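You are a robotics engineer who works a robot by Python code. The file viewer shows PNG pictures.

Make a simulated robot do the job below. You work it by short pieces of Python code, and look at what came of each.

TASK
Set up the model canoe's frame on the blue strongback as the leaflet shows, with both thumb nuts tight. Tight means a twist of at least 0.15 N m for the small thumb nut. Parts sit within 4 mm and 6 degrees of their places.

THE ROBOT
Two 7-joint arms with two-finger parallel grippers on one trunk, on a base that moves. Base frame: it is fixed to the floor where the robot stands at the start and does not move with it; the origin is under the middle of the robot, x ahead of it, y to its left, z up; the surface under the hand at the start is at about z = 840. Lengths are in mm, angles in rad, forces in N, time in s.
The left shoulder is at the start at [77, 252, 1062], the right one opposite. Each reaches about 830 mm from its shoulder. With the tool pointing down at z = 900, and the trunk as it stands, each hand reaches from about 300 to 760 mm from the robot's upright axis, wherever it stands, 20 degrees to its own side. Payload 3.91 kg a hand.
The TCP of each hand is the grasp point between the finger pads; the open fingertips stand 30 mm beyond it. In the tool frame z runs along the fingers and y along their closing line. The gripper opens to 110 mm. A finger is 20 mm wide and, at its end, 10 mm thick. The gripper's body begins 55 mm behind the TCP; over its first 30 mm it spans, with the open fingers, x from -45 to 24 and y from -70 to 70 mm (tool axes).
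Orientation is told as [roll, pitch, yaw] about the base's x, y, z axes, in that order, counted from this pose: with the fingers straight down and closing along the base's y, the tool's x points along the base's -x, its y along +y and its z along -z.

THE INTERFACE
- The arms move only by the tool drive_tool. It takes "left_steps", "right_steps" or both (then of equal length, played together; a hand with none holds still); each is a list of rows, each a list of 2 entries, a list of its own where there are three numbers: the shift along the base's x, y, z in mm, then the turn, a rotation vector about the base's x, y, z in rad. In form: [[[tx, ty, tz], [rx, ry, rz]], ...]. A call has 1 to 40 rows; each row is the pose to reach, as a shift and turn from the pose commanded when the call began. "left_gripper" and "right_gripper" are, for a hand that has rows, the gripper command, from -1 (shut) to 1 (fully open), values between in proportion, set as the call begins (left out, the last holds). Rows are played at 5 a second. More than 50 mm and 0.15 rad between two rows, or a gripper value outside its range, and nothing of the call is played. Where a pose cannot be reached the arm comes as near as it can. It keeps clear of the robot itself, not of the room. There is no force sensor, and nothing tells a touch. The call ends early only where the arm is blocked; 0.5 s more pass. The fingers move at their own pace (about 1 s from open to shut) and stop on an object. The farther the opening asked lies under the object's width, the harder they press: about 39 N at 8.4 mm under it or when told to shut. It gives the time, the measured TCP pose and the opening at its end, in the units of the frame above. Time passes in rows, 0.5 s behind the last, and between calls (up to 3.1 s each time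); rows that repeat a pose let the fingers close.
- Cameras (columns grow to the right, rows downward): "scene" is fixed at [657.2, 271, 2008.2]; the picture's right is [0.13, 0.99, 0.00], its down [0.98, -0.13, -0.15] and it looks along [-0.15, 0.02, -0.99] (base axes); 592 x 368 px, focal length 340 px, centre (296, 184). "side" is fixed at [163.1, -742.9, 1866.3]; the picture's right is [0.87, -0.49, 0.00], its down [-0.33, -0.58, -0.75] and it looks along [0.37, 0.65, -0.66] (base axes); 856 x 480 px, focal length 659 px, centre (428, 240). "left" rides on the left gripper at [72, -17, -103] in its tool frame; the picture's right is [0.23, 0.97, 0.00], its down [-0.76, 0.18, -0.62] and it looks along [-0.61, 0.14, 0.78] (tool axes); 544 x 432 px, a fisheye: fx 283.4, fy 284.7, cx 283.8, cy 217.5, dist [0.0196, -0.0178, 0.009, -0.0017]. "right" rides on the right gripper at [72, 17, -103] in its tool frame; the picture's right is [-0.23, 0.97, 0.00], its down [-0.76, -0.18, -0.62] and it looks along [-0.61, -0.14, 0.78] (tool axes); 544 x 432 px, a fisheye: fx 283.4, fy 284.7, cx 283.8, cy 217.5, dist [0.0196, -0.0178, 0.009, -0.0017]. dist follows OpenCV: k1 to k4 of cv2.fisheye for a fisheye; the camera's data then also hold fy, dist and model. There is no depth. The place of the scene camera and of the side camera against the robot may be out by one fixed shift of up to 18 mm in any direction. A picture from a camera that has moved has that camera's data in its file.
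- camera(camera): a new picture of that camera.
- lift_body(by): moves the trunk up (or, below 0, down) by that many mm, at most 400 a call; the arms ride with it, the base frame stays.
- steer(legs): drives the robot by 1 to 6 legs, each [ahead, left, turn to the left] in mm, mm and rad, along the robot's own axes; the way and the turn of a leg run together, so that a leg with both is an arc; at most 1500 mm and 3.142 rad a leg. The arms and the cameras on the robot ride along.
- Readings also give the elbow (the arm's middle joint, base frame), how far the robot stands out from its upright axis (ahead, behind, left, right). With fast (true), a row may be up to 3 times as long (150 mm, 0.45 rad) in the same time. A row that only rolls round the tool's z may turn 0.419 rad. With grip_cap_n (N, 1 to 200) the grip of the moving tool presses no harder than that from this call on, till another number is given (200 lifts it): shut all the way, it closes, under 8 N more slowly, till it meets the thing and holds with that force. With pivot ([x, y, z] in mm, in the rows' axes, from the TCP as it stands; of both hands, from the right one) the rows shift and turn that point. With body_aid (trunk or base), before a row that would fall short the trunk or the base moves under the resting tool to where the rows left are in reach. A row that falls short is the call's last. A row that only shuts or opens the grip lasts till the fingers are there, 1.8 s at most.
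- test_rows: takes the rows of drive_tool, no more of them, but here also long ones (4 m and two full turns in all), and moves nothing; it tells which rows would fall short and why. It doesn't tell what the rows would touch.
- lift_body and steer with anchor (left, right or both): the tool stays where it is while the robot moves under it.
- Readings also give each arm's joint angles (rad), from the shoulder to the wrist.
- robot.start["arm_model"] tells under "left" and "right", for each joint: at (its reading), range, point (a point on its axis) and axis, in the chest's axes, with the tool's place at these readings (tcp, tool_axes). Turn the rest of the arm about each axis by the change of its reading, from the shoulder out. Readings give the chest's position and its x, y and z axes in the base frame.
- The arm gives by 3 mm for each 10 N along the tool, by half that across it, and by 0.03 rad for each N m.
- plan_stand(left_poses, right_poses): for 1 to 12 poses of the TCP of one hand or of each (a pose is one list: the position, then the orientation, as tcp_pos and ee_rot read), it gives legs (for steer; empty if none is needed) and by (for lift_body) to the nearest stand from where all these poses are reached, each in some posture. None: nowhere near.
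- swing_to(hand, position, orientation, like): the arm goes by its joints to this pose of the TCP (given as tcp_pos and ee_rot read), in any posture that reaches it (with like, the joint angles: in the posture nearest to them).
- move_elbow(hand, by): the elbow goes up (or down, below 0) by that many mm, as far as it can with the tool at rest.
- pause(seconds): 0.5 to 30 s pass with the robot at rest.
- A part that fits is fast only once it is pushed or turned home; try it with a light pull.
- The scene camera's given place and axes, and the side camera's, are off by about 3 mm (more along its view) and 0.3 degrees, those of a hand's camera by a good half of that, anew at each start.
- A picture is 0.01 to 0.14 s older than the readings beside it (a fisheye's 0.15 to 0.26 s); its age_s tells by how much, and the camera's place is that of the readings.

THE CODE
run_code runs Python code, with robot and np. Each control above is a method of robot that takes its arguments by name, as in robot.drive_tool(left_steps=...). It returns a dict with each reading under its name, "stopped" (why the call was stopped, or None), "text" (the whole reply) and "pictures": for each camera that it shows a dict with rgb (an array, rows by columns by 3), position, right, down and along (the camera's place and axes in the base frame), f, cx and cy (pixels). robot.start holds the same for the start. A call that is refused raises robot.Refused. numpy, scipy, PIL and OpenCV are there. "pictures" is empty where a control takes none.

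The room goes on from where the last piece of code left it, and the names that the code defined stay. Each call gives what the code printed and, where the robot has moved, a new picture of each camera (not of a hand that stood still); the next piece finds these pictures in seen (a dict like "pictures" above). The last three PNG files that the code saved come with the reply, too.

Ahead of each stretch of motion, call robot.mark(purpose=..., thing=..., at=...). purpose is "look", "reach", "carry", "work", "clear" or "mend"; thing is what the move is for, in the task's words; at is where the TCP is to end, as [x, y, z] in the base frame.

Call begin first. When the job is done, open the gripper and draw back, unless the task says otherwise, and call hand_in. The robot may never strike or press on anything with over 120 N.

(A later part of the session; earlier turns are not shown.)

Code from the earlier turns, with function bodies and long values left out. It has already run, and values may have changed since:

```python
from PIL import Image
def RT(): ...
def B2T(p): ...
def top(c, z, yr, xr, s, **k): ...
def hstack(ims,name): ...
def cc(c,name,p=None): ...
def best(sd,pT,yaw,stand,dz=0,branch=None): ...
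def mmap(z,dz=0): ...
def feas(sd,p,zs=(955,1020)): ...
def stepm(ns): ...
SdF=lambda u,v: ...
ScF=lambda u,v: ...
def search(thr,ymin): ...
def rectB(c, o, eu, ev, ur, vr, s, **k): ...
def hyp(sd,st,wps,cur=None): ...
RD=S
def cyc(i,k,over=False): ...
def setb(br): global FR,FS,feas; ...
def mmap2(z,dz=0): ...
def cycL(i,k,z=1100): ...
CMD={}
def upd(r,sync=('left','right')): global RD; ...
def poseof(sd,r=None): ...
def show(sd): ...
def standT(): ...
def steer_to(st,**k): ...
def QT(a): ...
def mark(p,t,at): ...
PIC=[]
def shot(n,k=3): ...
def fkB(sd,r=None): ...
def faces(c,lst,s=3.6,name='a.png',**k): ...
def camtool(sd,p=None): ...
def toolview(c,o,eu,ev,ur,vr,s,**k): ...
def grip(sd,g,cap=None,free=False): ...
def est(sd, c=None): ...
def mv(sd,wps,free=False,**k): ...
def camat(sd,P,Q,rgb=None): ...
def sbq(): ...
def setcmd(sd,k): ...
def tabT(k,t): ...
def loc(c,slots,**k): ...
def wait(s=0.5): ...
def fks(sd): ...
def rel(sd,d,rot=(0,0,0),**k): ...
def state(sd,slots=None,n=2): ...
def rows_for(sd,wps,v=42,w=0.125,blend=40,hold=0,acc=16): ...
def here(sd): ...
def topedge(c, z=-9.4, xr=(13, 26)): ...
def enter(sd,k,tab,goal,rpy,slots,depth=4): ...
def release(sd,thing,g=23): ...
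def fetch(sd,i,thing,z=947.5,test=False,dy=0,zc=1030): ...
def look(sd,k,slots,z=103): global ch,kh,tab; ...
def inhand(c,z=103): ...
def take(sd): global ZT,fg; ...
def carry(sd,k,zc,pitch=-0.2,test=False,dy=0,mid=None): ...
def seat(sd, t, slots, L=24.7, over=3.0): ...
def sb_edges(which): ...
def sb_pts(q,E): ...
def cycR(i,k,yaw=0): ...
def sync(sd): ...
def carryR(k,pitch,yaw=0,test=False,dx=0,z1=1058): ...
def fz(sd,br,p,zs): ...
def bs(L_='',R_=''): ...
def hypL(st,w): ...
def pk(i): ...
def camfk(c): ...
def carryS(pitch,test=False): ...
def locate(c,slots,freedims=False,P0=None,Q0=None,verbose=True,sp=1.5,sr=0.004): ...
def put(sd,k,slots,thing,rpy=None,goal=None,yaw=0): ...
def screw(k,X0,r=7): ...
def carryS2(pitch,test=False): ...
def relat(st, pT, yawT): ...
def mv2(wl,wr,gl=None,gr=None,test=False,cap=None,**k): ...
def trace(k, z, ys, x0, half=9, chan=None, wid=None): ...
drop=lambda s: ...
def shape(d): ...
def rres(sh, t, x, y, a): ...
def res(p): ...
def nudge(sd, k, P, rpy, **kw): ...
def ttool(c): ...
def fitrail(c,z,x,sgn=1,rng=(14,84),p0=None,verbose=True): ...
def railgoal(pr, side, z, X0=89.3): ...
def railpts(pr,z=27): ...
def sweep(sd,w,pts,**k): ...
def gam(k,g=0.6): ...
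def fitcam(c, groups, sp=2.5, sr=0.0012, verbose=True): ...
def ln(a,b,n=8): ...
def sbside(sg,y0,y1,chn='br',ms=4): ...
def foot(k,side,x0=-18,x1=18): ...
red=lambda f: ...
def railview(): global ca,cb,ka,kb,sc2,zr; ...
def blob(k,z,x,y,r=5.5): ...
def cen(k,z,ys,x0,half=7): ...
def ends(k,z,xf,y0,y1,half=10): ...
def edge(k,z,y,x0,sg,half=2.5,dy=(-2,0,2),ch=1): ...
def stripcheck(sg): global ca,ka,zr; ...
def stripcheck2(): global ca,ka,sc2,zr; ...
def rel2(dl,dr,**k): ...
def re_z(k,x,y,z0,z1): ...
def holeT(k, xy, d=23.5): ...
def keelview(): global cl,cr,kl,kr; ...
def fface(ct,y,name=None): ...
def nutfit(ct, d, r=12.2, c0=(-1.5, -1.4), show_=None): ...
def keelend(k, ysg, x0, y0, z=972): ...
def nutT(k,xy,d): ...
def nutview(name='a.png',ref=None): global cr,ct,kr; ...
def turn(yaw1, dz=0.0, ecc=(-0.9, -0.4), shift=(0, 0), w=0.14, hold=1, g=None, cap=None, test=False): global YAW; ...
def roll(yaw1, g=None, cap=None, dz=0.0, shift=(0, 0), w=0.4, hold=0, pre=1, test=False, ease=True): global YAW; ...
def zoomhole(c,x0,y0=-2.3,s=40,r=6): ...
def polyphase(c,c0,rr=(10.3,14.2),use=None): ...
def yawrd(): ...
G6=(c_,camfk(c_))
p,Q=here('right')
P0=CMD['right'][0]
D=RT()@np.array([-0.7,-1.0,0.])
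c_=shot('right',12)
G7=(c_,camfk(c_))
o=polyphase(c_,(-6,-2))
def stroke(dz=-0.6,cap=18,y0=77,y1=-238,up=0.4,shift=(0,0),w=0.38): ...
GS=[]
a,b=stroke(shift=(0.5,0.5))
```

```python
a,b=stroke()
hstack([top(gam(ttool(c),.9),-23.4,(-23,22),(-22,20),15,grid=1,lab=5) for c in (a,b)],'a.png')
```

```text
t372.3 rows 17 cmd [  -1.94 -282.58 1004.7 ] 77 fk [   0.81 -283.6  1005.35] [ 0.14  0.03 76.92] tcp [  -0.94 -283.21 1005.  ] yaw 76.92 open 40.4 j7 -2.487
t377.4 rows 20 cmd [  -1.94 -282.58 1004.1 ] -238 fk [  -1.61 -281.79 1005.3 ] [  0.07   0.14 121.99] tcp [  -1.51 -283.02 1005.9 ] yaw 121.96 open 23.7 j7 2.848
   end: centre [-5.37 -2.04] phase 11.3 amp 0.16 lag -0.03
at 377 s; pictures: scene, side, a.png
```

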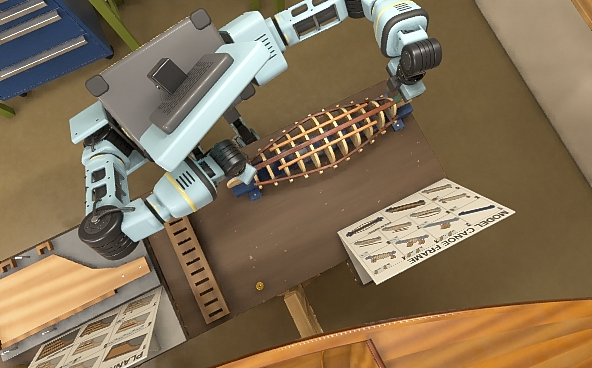

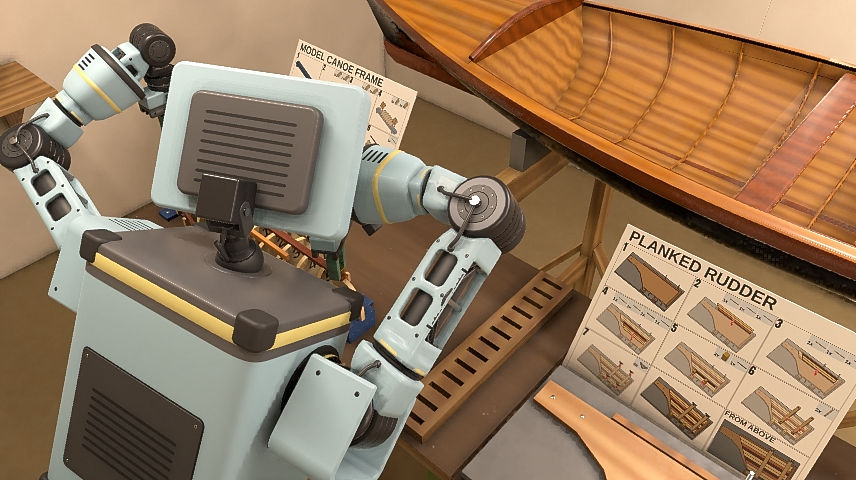

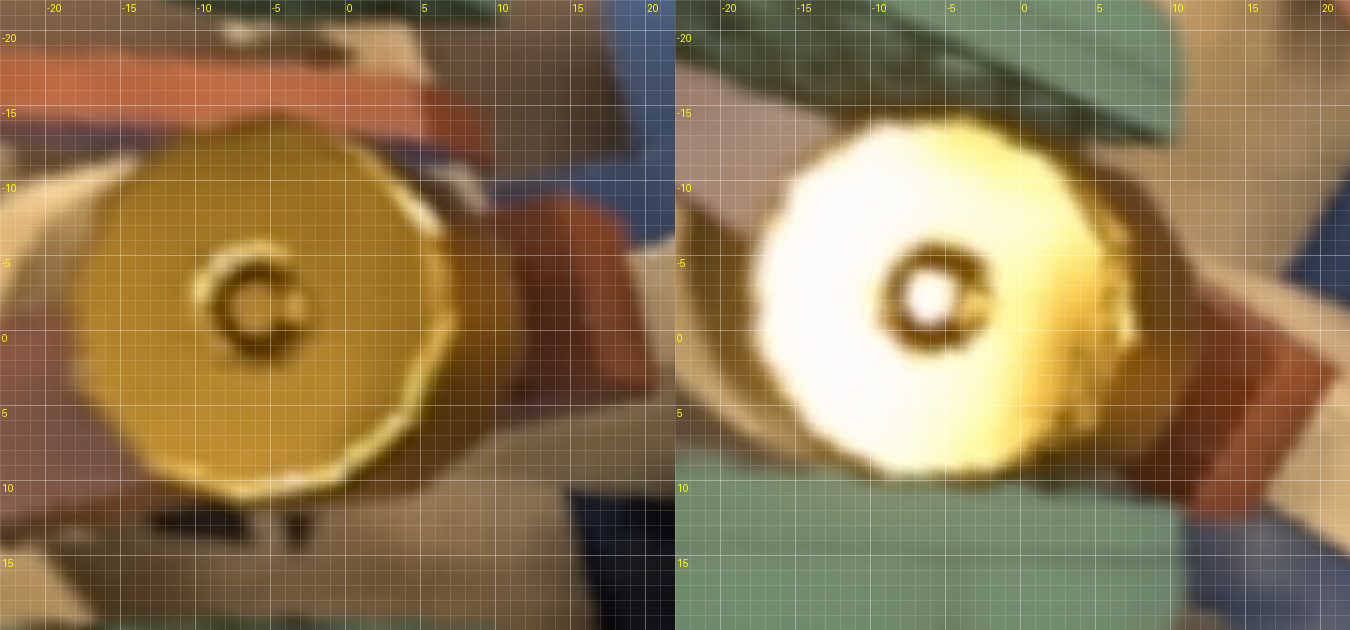

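```python
roll(-140,g=38,dz=0.3,hold=2)
a=shot('right',12); print('free',polyphase(a,(-6,-1.8)),yawrd())
roll(-140,g=0,cap=32,hold=1); print('gripped',yawrd(),RD['right_opening'])
a2=shot('right',12); print(polyphase(a2,(-6,-1.8)))
roll(-160,w=0.07,hold=2,ease=False); print('held',yawrd(),RD['right_opening'])
b=shot('right',12); print(polyphase(b,(-6,-1.8)))
hstack([top(gam(ttool(c),.7),-23.4,(-21,12),(-18,15),15,grid=0) for c in (a,a2,b)],'a.png')
```

```text
t379.8 rows 10 cmd [  -1.94 -282.58 1004.4 ] -140 fk [  -3.34 -284.23 1004.87] [  -0.04   -0.   -139.95] tcp [  -1.83 -283.65 1005.1 ] yaw -139.83 open 37.4 j7 1.246
free (array([-5.89, -1.51]), np.float64(12.5960610193805), np.float64(-12.864381688745004), np.float64(0.21060570353982844)) (np.float64(-139.95241818453178), np.float64(-139.82515788693996), 1.246)
t381.0 rows 2 cmd [  -1.94 -282.58 1004.4 ] -140 fk [  -3.3  -284.13 1004.87] [  -0.04   -0.   -139.84] tcp [  -1.8  -283.56 1005.1 ] yaw -139.83 open 22.4 j7 1.244
gripped (np.float64(-139.83782665064024), np.float64(-139.82515788693996), 1.244) 22.4
(array([-7.18, -2.07]), np.float64(13.069168981899471), np.float64(-7.802366706451643), np.float64(0.04746640516053336))
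t382.5 rows 7 cmd [  -1.94 -282.58 1004.4 ] -160 fk [  -2.77 -283.54 1005.18] [   0.06    0.24 -159.55] tcp [  -1.48 -282.61 1005.3 ] yaw -159.53 open 23.8 j7 1.573
held (np.float64(-159.54740228964545), np.float64(-159.53490603944027), 1.573) 23.8
(array([-13.17,  -2.59]), np.float64(15.216609557336417), np.float64(6.117261285281512), np.float64(0.16136314918557987))
at 383 s; pictures: scene, right, side, a.png
```

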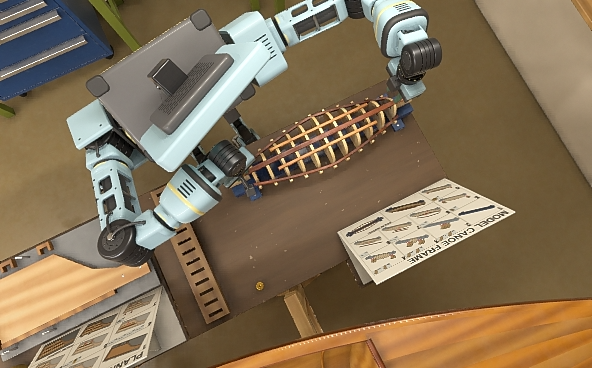

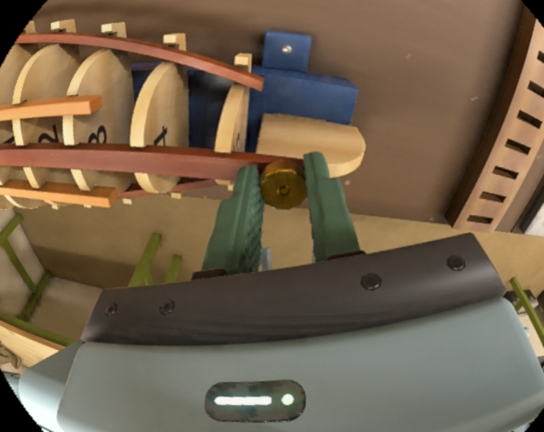

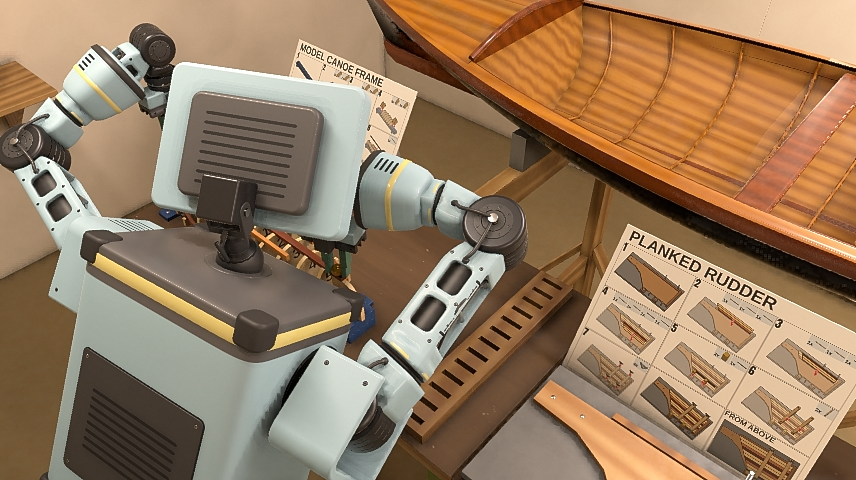

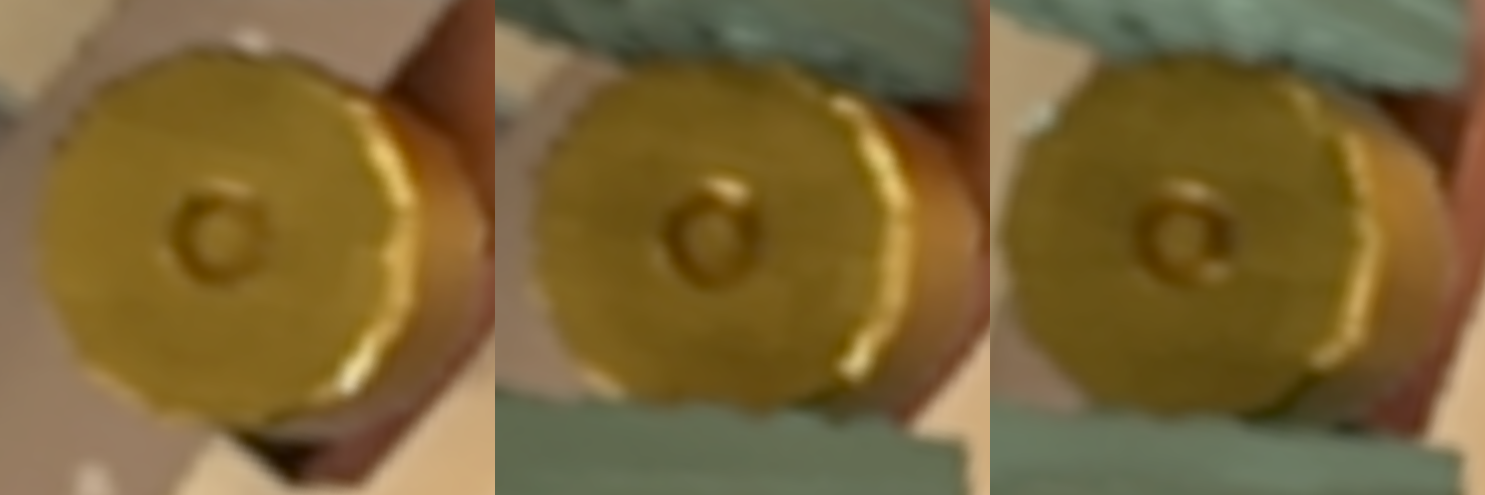

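```python
cands=[c for c in PIC if c['name']=='left' and 268<c['rd']['t']<272]
k=camfk(cands[-1]); print(k['P'],[c['rd']['t'] for c in cands])
top(gam(k,.7),0,(-200,1000),(-900,500),0.7,grid=50,lab=100,name='a.png')
sc=cc(shot('scene',6),'scene'); top(sc,0,(-1100,1500),(-1200,300),0.55,grid=100,lab=200,name='b.png')
for st in [(-360,-60,30),(-370,-40,30),(-360,-90,32),(-380,0,25)]:
    m,th,E=best('right',(0,285,1005),0,st,branch=lambda T:(T[:,1]<1.45)&(T[:,4]<0)); print(st,round(m,2),th,E,relat(st,(0,285,1065),0))
```

```text
[ -26.63  409.   1090.61] [270.0]
(-360, -60, 30) 0.25 [ 2.46 -0.15 -1.58  1.18 -1.25  1.64 -1.28] [ 385.53 -172.05 1164.74] (array([ 114.83, -147.28, 1065.  ]), np.float64(-20.168581798768926))
(-370, -40, 30) 0.33 [ 2.46 -0.08 -1.58  1.27 -1.25  1.63 -1.26] [ 389.97 -196.53 1167.38] (array([ 117.32, -169.5 , 1065.  ]), np.float64(-20.168581798768926))
(-360, -90, 32) 0.19 [ 2.44 -0.21 -1.58  1.04 -1.28  1.66 -1.33] [ 382.46 -154.01 1158.14] (array([ 132.84, -135.56, 1065.  ]), np.float64(-22.168581798768926))
(-380, 0, 25) 0.34 [ 2.47 -0.06 -1.58  1.35 -1.23  1.61 -1.29] [ 389.03 -200.58 1172.12] (array([  99.29, -171.36, 1065.  ]), np.float64(-15.168581798768928))
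at 383 s; pictures: a.png, b.png
```

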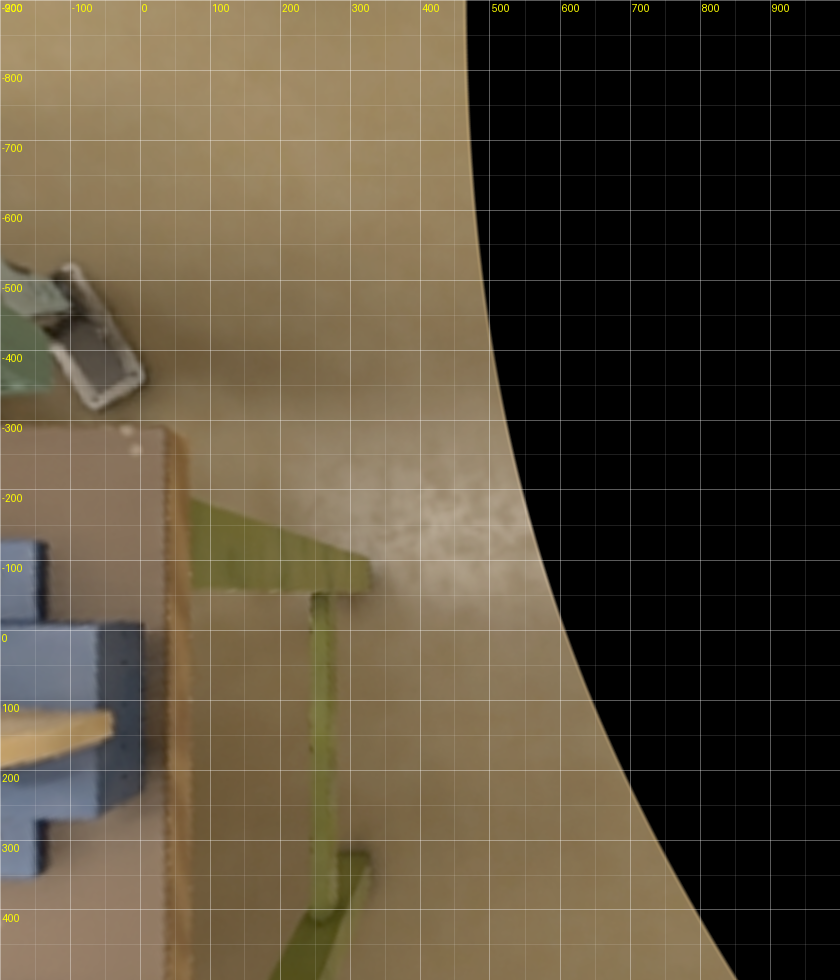

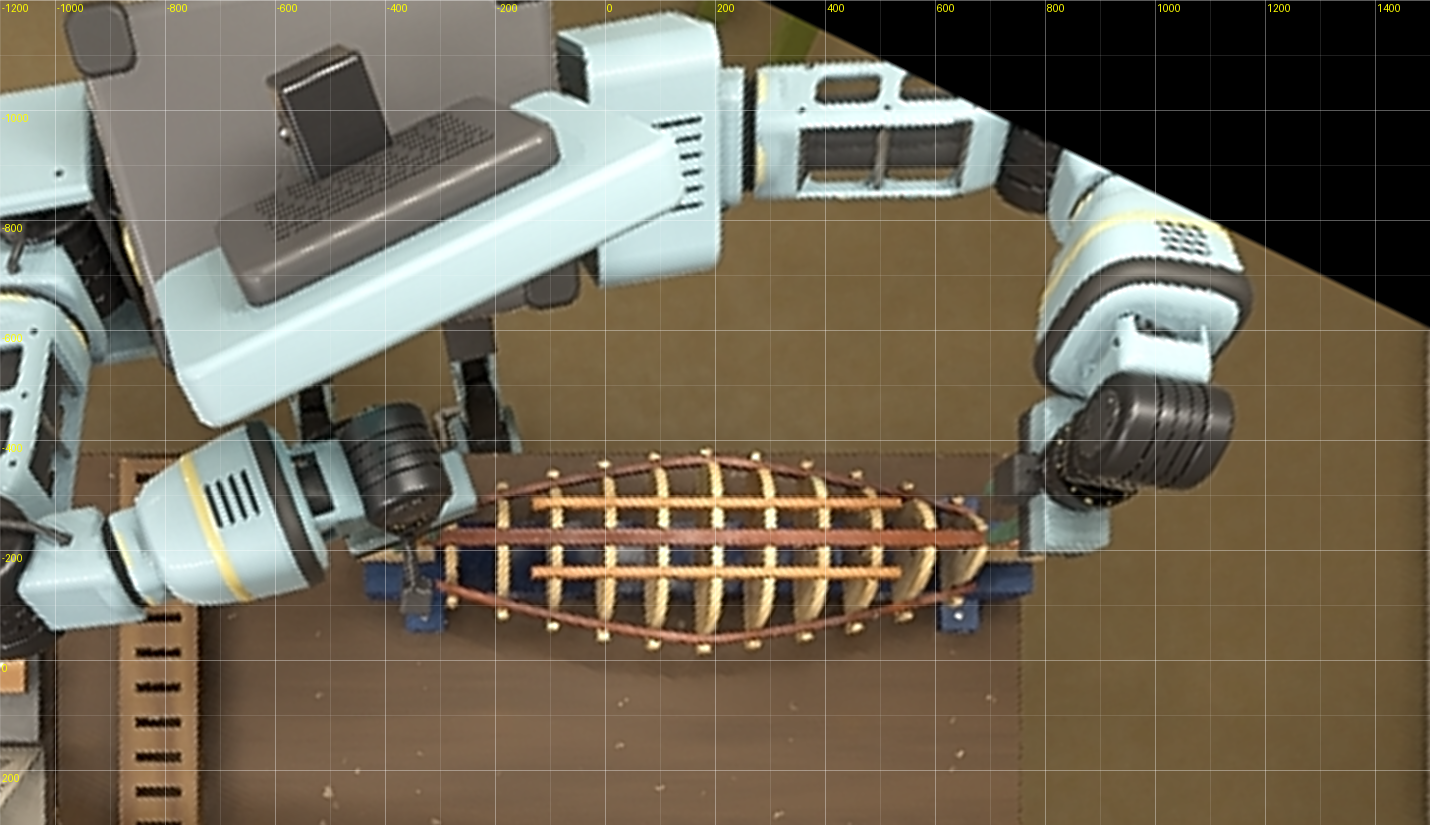

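```python
p,Q=here('right')
w=[(p+[0,0,42],Q),([200,-350,1010],-100),([335.4,-393,935],-60),([335.4,-393,897],-60,18)]
print(mv('right',w,test=True,blend=[22,60,22]))
rows,_=rows_for('right',w,blend=[22,60,22]); print(np.array([np.r_[B2T(CMD['right'][0]+np.array(r[0])),np.degrees(r[1][2])] for r in rows]).round(0)[:5])
mark('clear','first thumb nut',p+[0,0,42])
roll(-160,g=42); print('open',yawrd())
mark('reach','second thumb nut',[335.4,-393,871])
mv('right',w,blend=[22,60,22],hold=2)
```

```text
(18, 'every row is in reach')
[[  -2. -283. 1020.    0.]
 [   7. -286. 1045.    3.]
 [  31. -294. 1040.   10.]
 [  55. -302. 1036.   17.]
 [  80. -310. 1032.   24.]]
t383.1 rows 1 cmd [  -1.94 -282.58 1004.4 ] -160 fk [  -2.95 -284.09 1004.44] [   0.12    0.2  -160.  ] tcp [  -1.57 -282.89 1005.1 ] yaw -160.11 open 41.8 j7 1.581
open (np.float64(-160.00068871617492), np.float64(-160.10786383457108), 1.581)
t387.4 right T [ 334.92 -394.49  896.7 ] rpy [ -0.17   0.06 -60.13] open 41.9 q [ 2.16  0.33 -1.53  0.98 -1.58  1.62 -1.26]
    rows 20 off aim [-0.48 -1.49 -0.3 ] [-0.04  0.18 -0.13]
at 387 s; pictures: scene, right, side
```

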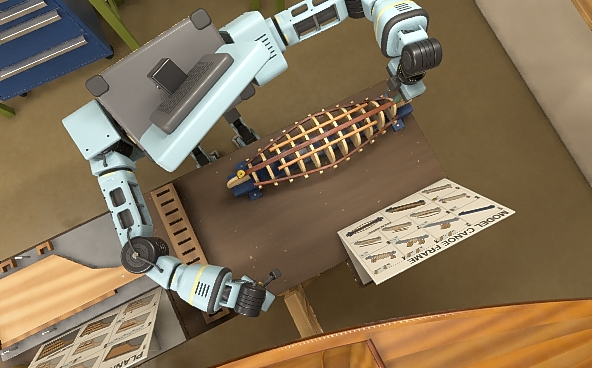

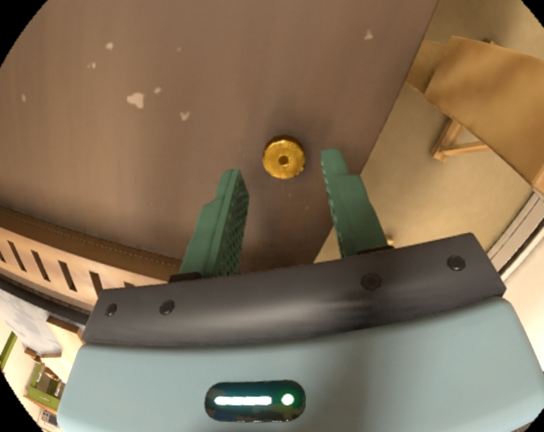

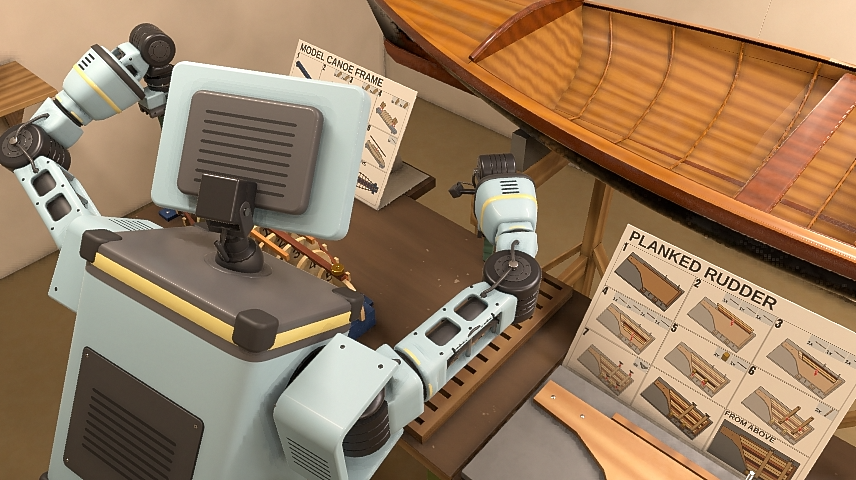

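```python
cr=shot('right',12); kr=camfk(cr); sc=cc(shot('scene',10),'scene'); print(kr['P'],fks('right'),B2T(kr['position']))
top(gam(kr,.8),852,(-420,-365),(310,365),16,grid=1,lab=5,name='a.png')
top(sc,975,(-330,330),(-110,110),2.4,grid=10,name='c.png')
```

```text
[ 335.01 -394.25  896.79] (array([ 335.13, -395.2 ,  896.89]), array([  0.01,   0.1 , -60.06])) [ 313.86 -323.72  999.09]
at 387 s; pictures: a.png, c.png
```

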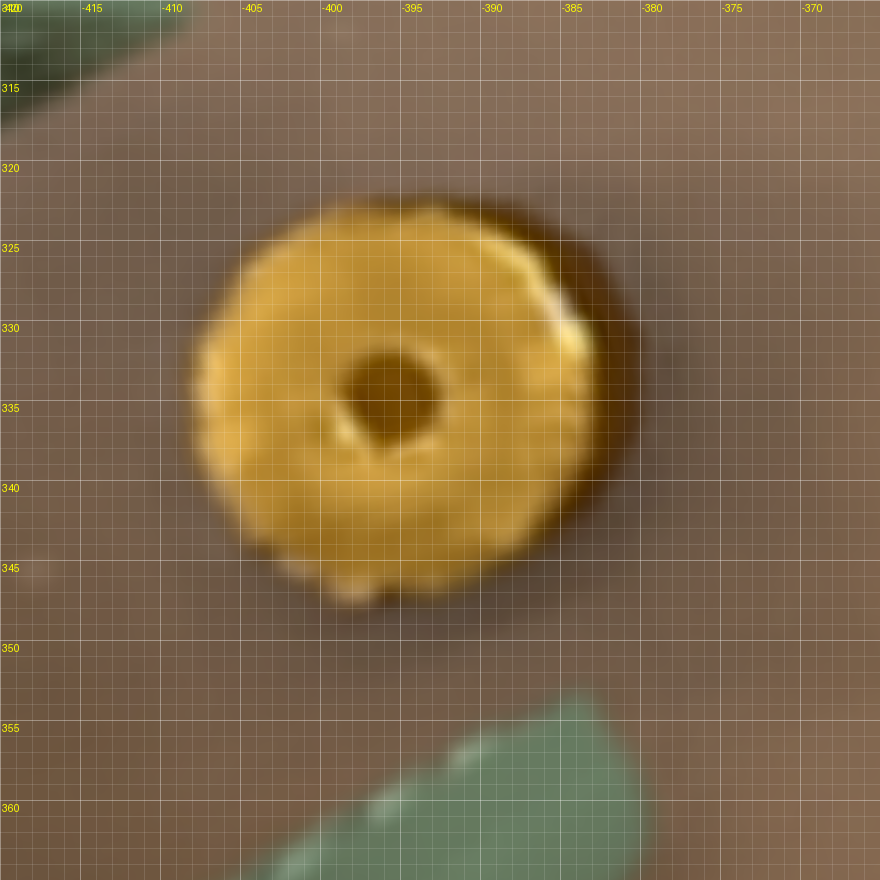

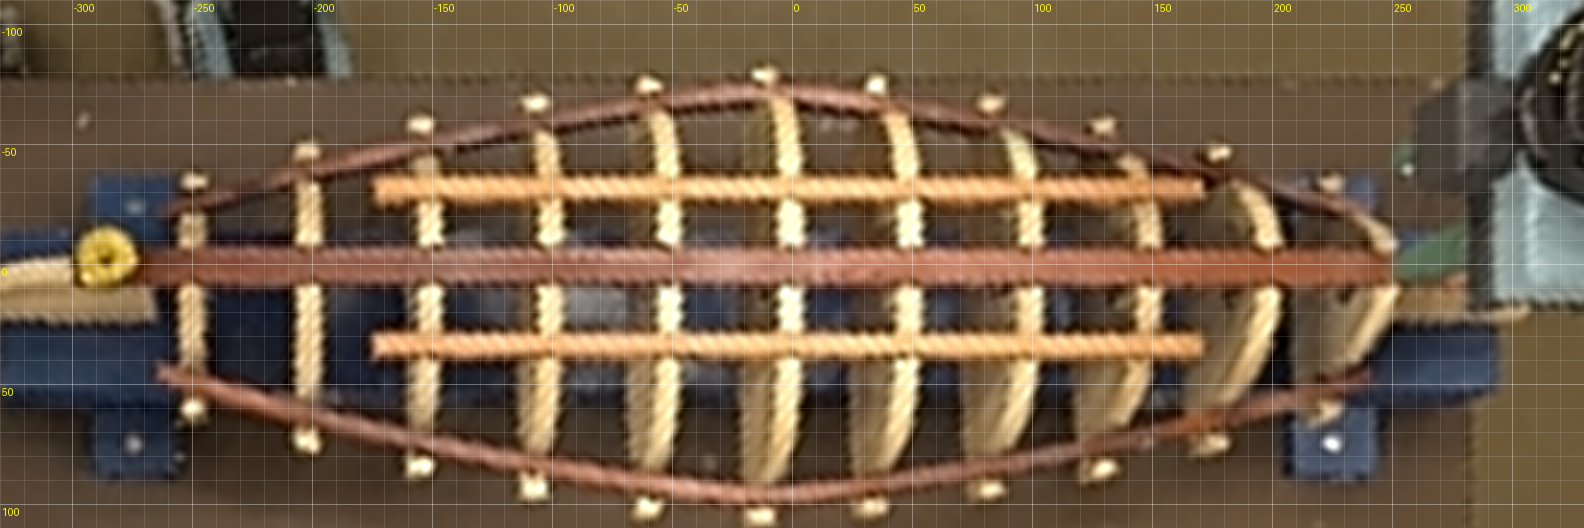

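```python
rel('right',[0,0.9,-25.3],v=10,hold=1); print(fks('right'))
c_=shot('right',10); k_=camfk(c_); d=k_['P'][2]-852; print(k_['P'],d,nutfit(ttool(c_),d),polyphase(c_,(-3.5,-1.8)))
top(gam(ttool(c_),.8),-d,(-25,25),(-28,25),14,grid=1,lab=5,name='a.png')
```

```text
t388.3 right T [ 336.82 -393.55  872.1 ] rpy [ -0.17   0.06 -60.13] open 41.9 q [ 2.12  0.32 -1.54  0.97 -1.59  1.58 -1.27]
    rows 4 off aim [ 1.42 -1.45  0.4 ] [-0.04  0.18 -0.13]
(array([ 336.21, -393.7 ,  871.85]), array([ -0.04,   0.13, -60.11]))
[ 336.04 -392.98  872.03] 20.029450082899643 [-0.7  -2.07  5.6 ] (array([-2.5 , -2.47]), np.float64(12.269761224514761), np.float64(12.835954787692183), np.float64(0.14396347409978946))
at 388 s; pictures: scene, right, side, a.png
```

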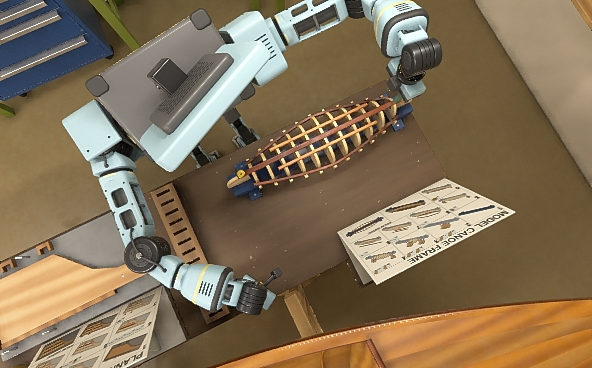

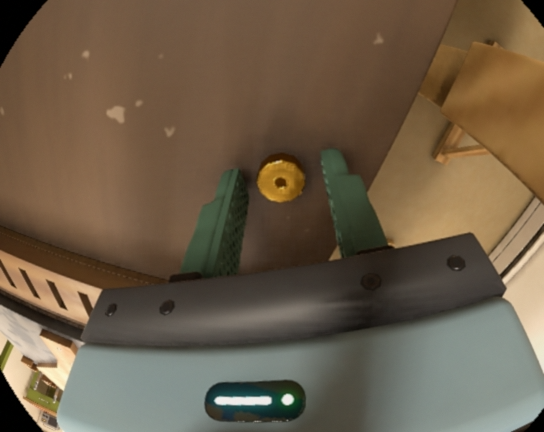

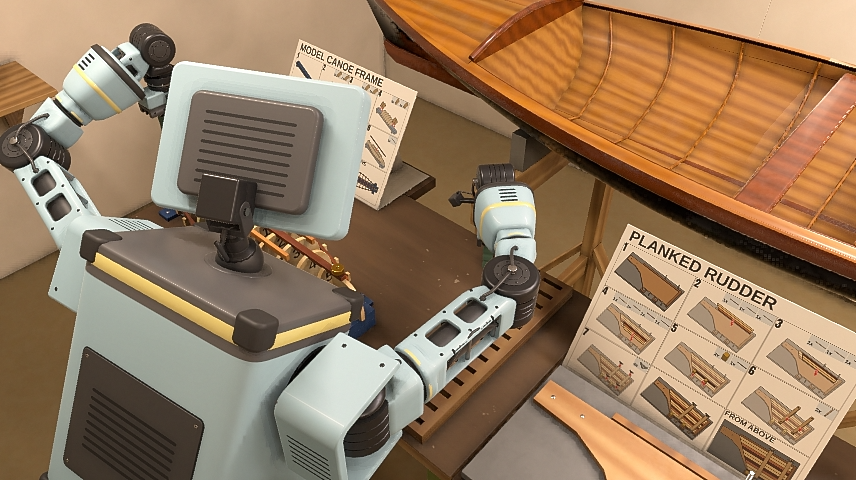

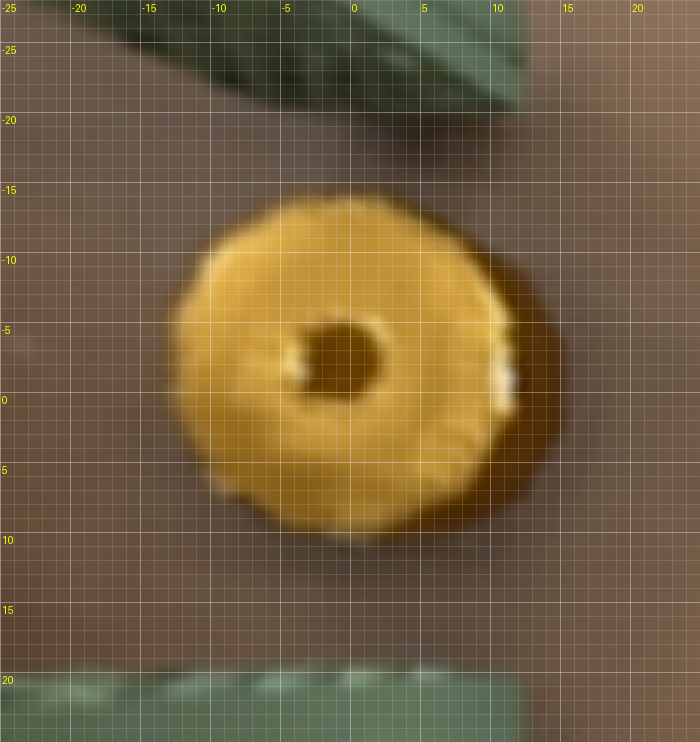

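```python
rel('right',[-0.8,0.45,0],g=0,cap=20,hold=3); print(fks('right'))
ZG2=(fks('right')[0][2]+RD['right_tcp_pos'][2])/2
c_=shot('right',10); print(polyphase(c_,(-3.5,-1.8)),ZG2)
top(gam(ttool(c_),.8),-20,(-25,25),(-28,25),14,grid=1,lab=5,name='a.png')
S2=(-380,30,27)
p,Q=here('right')
for yT in (60,75,90):
    pr_,yr_=relat(S2,(0,285,1075),yT)
    w=[(p+[-4,3,70],-58),([230,-320,1040],(yr_-58)/2),(pr_,yr_)]
    print(yT,pr_,yr_,mv('right',w,test=True,blend=[40,70]))
for yT in (75,90,105): print(yT,hyp('right',S2,[((60,200,1060),0),((0,285,1060),yT),((0,285,1005),yT),((0,285,1005),yT-120),((0,285,1005),yT-240),((0,285,1005),yT-315)])[:260])
```

```text
t390.3 right T [ 334.29 -392.9   872.4 ] rpy [ -0.17   0.06 -60.13] open 24.2 q [ 2.12  0.32 -1.54  0.98 -1.59  1.59 -1.26]
    rows 4 off aim [-0.31 -1.25  0.7 ] [-0.04  0.18 -0.13]
(array([ 335.31, -393.69,  872.48]), array([ -0.08,   0.08, -60.05]))
(array([-3.79, -1.92]), np.float64(12.405753540001317), np.float64(13.285895977818607), np.float64(0.17681948332420028)) 872.4403268329099
60 [  96.29 -215.54 1075.  ] 42.831418201231074 (18, 'every row is in reach')
75 [  96.29 -215.54 1075.  ] 57.831418201231074 (20, 'every row is in reach')
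90 [  96.29 -215.54 1075.  ] 72.83141820123107 (22, 'every row is in reach')
75 every row is in reach
90 every row is in reach
105 every row is in reach
at 390 s; pictures: scene, right, side, a.png
```

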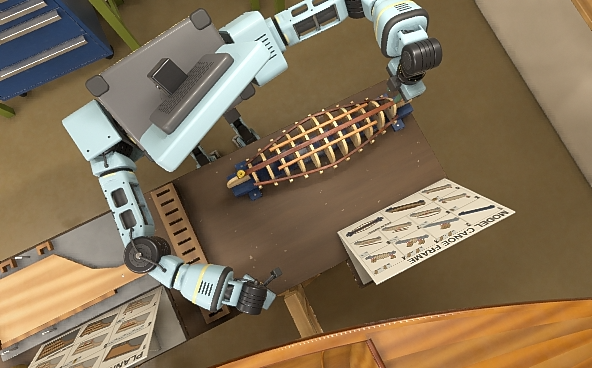

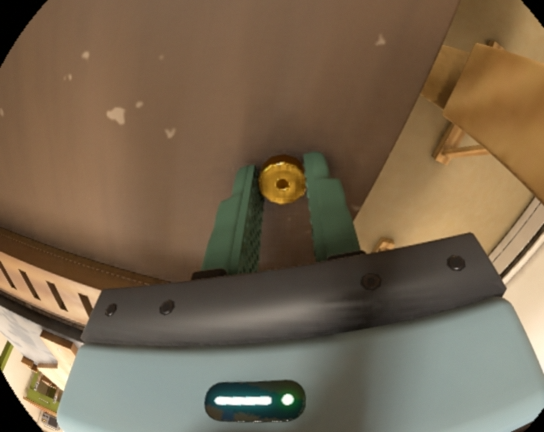

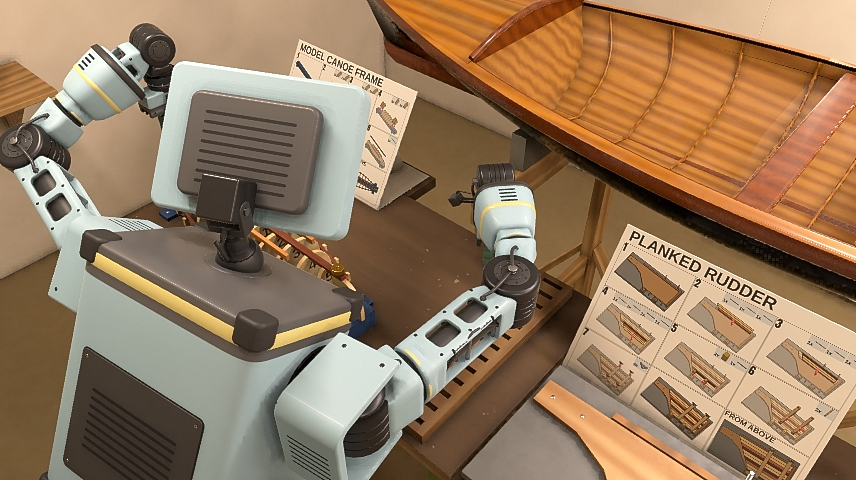

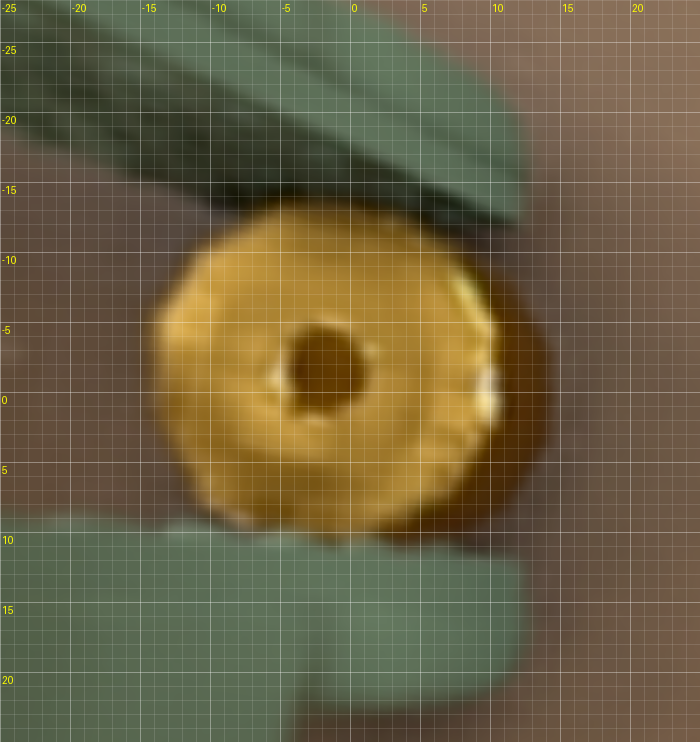

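```python
p,Q=here('right')
pr_,yr_=relat(S2,(0,280,1075),92)
w=[(p+[-4,3,70],-50),([230,-320,1030],15),(pr_,yr_)]
print(mv('right',w,test=True,blend=[40,70],w=0.14))
mark('carry','second thumb nut',[0,285,1010])
mv('right',w,blend=[40,70],w=0.14)
steer_to(S2); sync('left'); sync('right'); show('left'); show('right')
```

```text
(20, 'every row is in reach')
t394.6 right T [  93.13 -222.3  1075.4 ] rpy [ 0.17  0.06 74.92] open 24.2 q [ 2.48  0.06 -1.38  1.42 -1.24  1.82 -2.83]
    rows 20 off aim [-1.68 -1.99  0.4 ] [-0.01  0.18  0.09]
stand [-379.15   27.16   26.33]
t398.7 left T [-211.97  671.26 1086.8 ] rpy [ -0.17  -0.11 -73.53] open 30.0 q [-0.12  1.87  1.14  1.59  1.84 -1.98 -1.42]
t398.7 right T [   5.41  272.12 1074.5 ] rpy [ 0.11  0.11 91.13] open 24.2 q [ 2.48  0.06 -1.38  1.42 -1.24  1.82 -2.83]
at 399 s; pictures: scene, right, left, side
```

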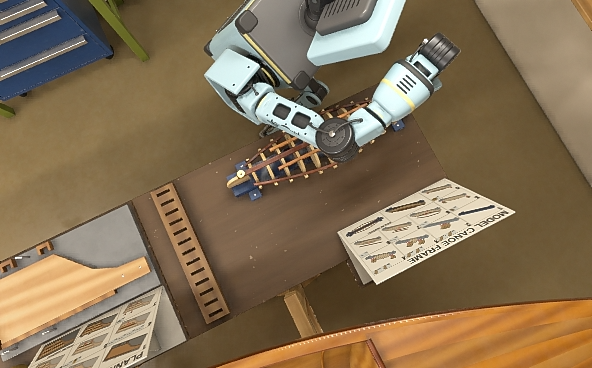

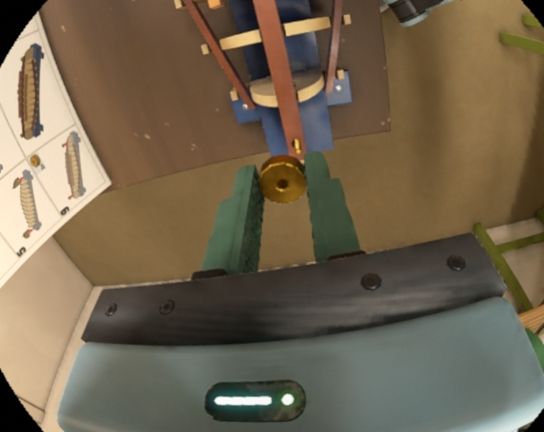

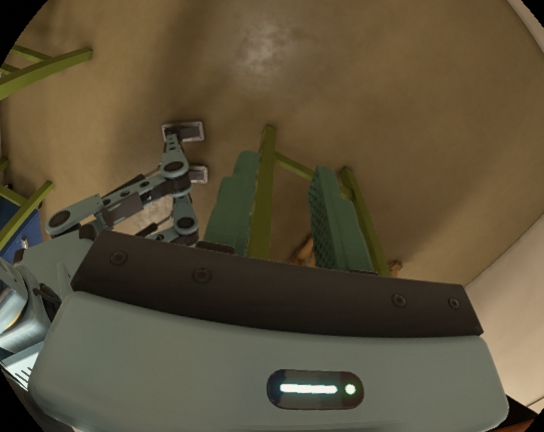

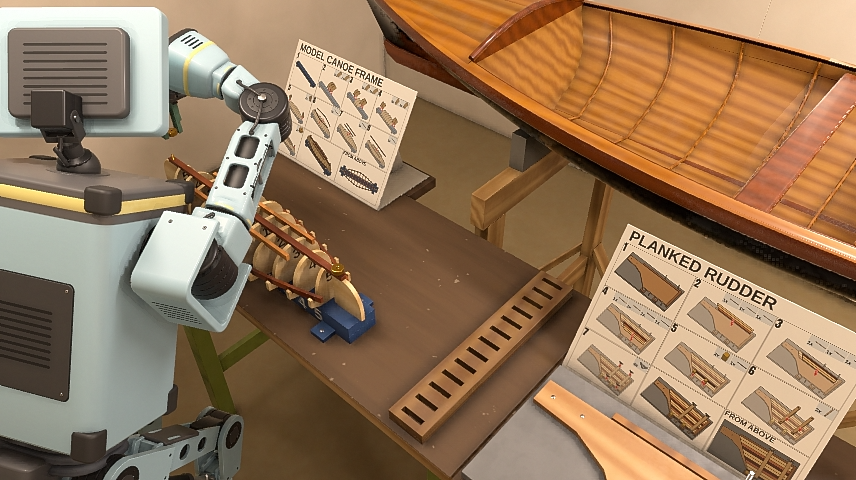

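```python
wait(0.5)
cr=shot('right',12); kr=camfk(cr); ct=ttool(cr); print(kr['P'],fks('right'),B2T(kr['position']),RD['right_opening'],here('right')[0])
M1=(cr,kr)
hstack([top(gam(ct,.8),-20,(-20,30),(-20,20),14,grid=1,lab=5),top(gam(kr,.8),972,(240,305),(-25,20),12,grid=1,lab=5)],'a.png')
top(gam(kr,.8),987,(268,303),(-18,12),24,grid=1,lab=5,name='b.png')
sd_=shot('side',10); Image.fromarray(sd_['rgb'][130:350,150:400]).resize((1125,990),Image.LANCZOS).save('c.png')
```

```text
[   5.08  272.52 1074.76] (array([   5.08,  272.93, 1074.41]), array([ 0.1 ,  0.08, 91.26])) [ -10.05  200.46 1177.06] 24.2 [   5.28  272.55 1074.44]
at 399 s; pictures: scene, side, a.png, b.png, c.png
```

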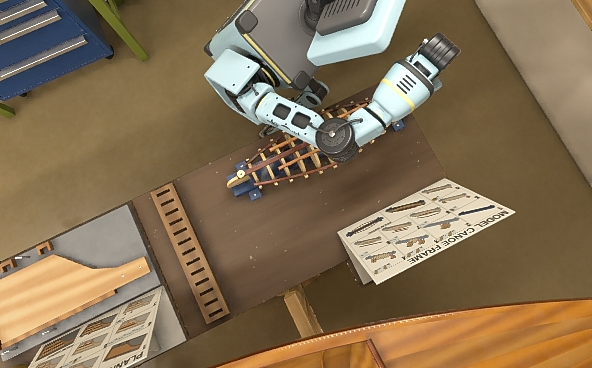

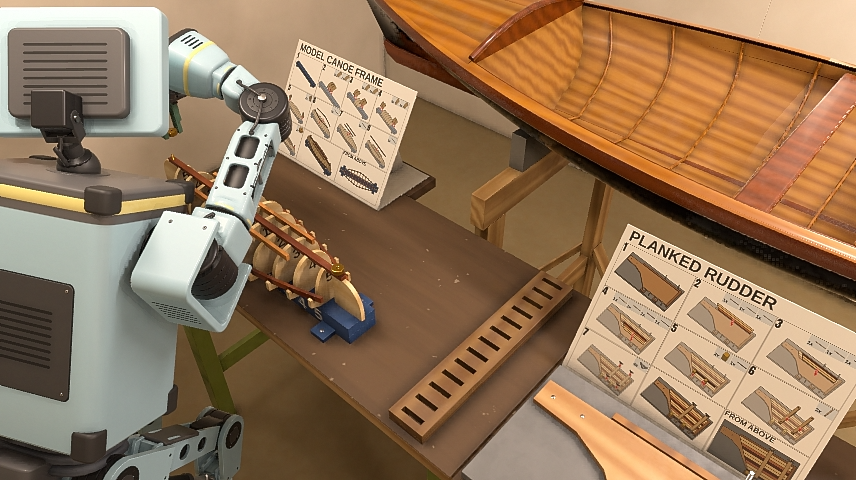

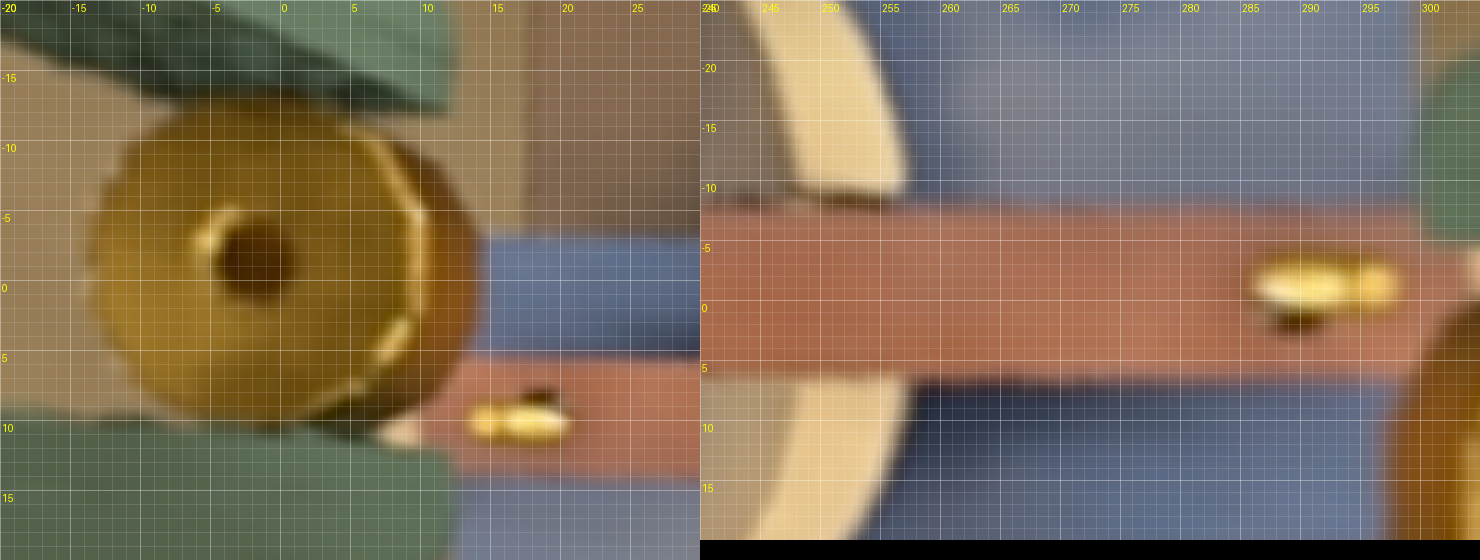

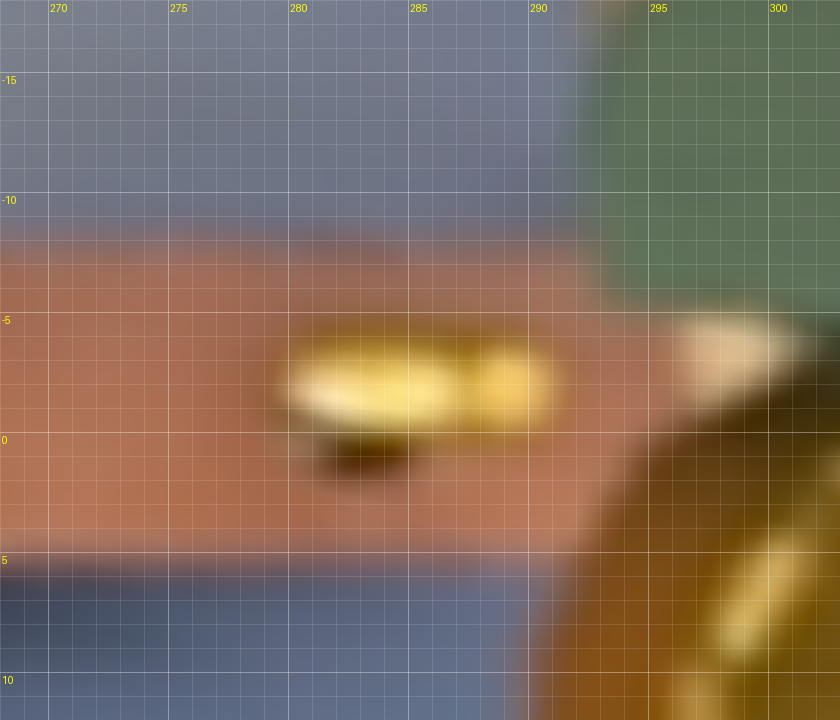

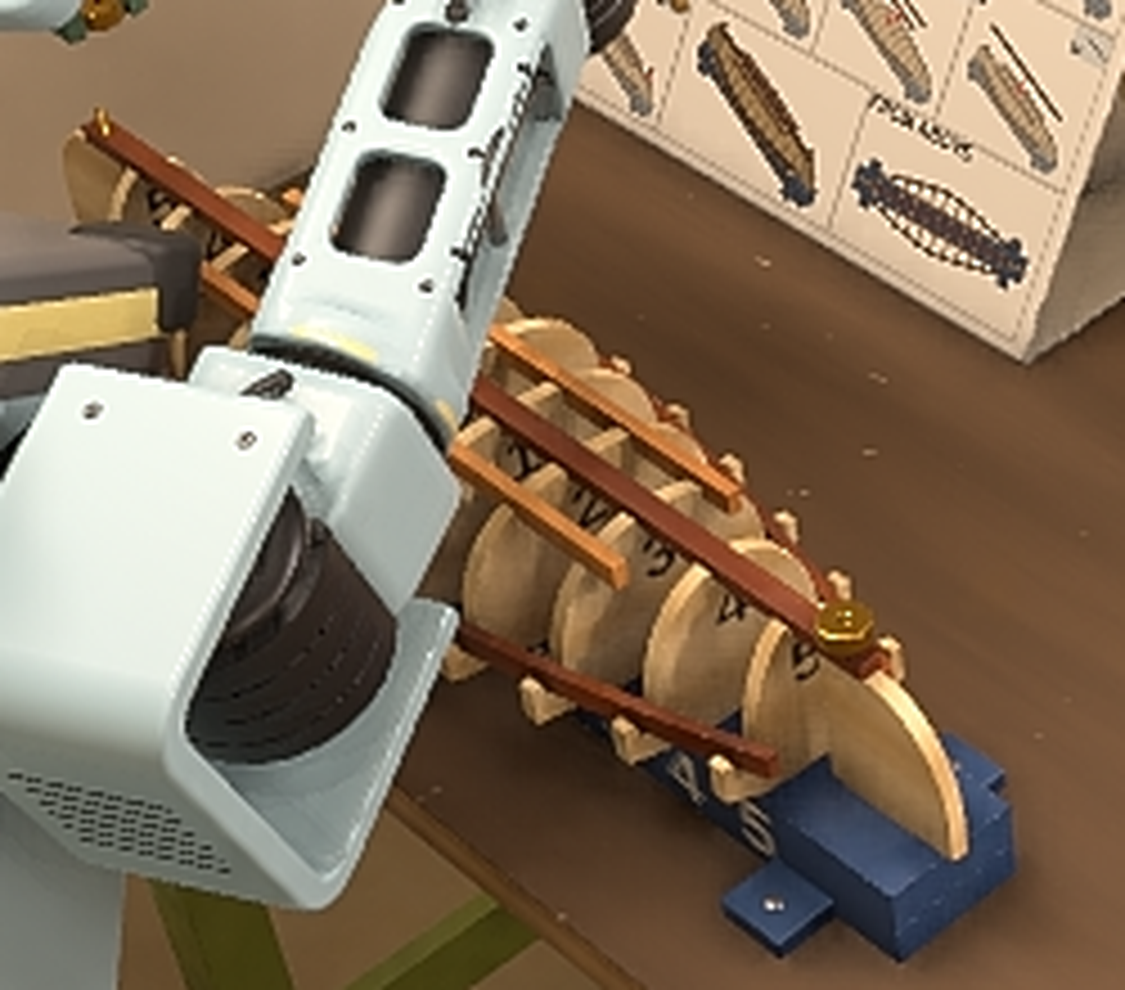

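```python
rel('right',[[-8.2,14.6,-28],[-8.2,14.6,-50.3]],v=12,blend=10,hold=3)
print(fks('right'),RD['chest position'])
```

```text
t400.9 right T [  -4.24  285.97 1024.9 ] rpy [ 0.11  0.11 91.13] open 24.2 q [ 2.41  0.04 -1.43  1.47 -1.31  1.74 -2.79]
    rows 8 off aim [-1.31 -1.18  0.76] [-0.01  0.01 -0.06]
(array([  -4.2 ,  286.75, 1025.47]), array([ 0.11,  0.03, 91.1 ])) [35.5, 350.8, 1071.0]
at 401 s; pictures: scene, right, side
```

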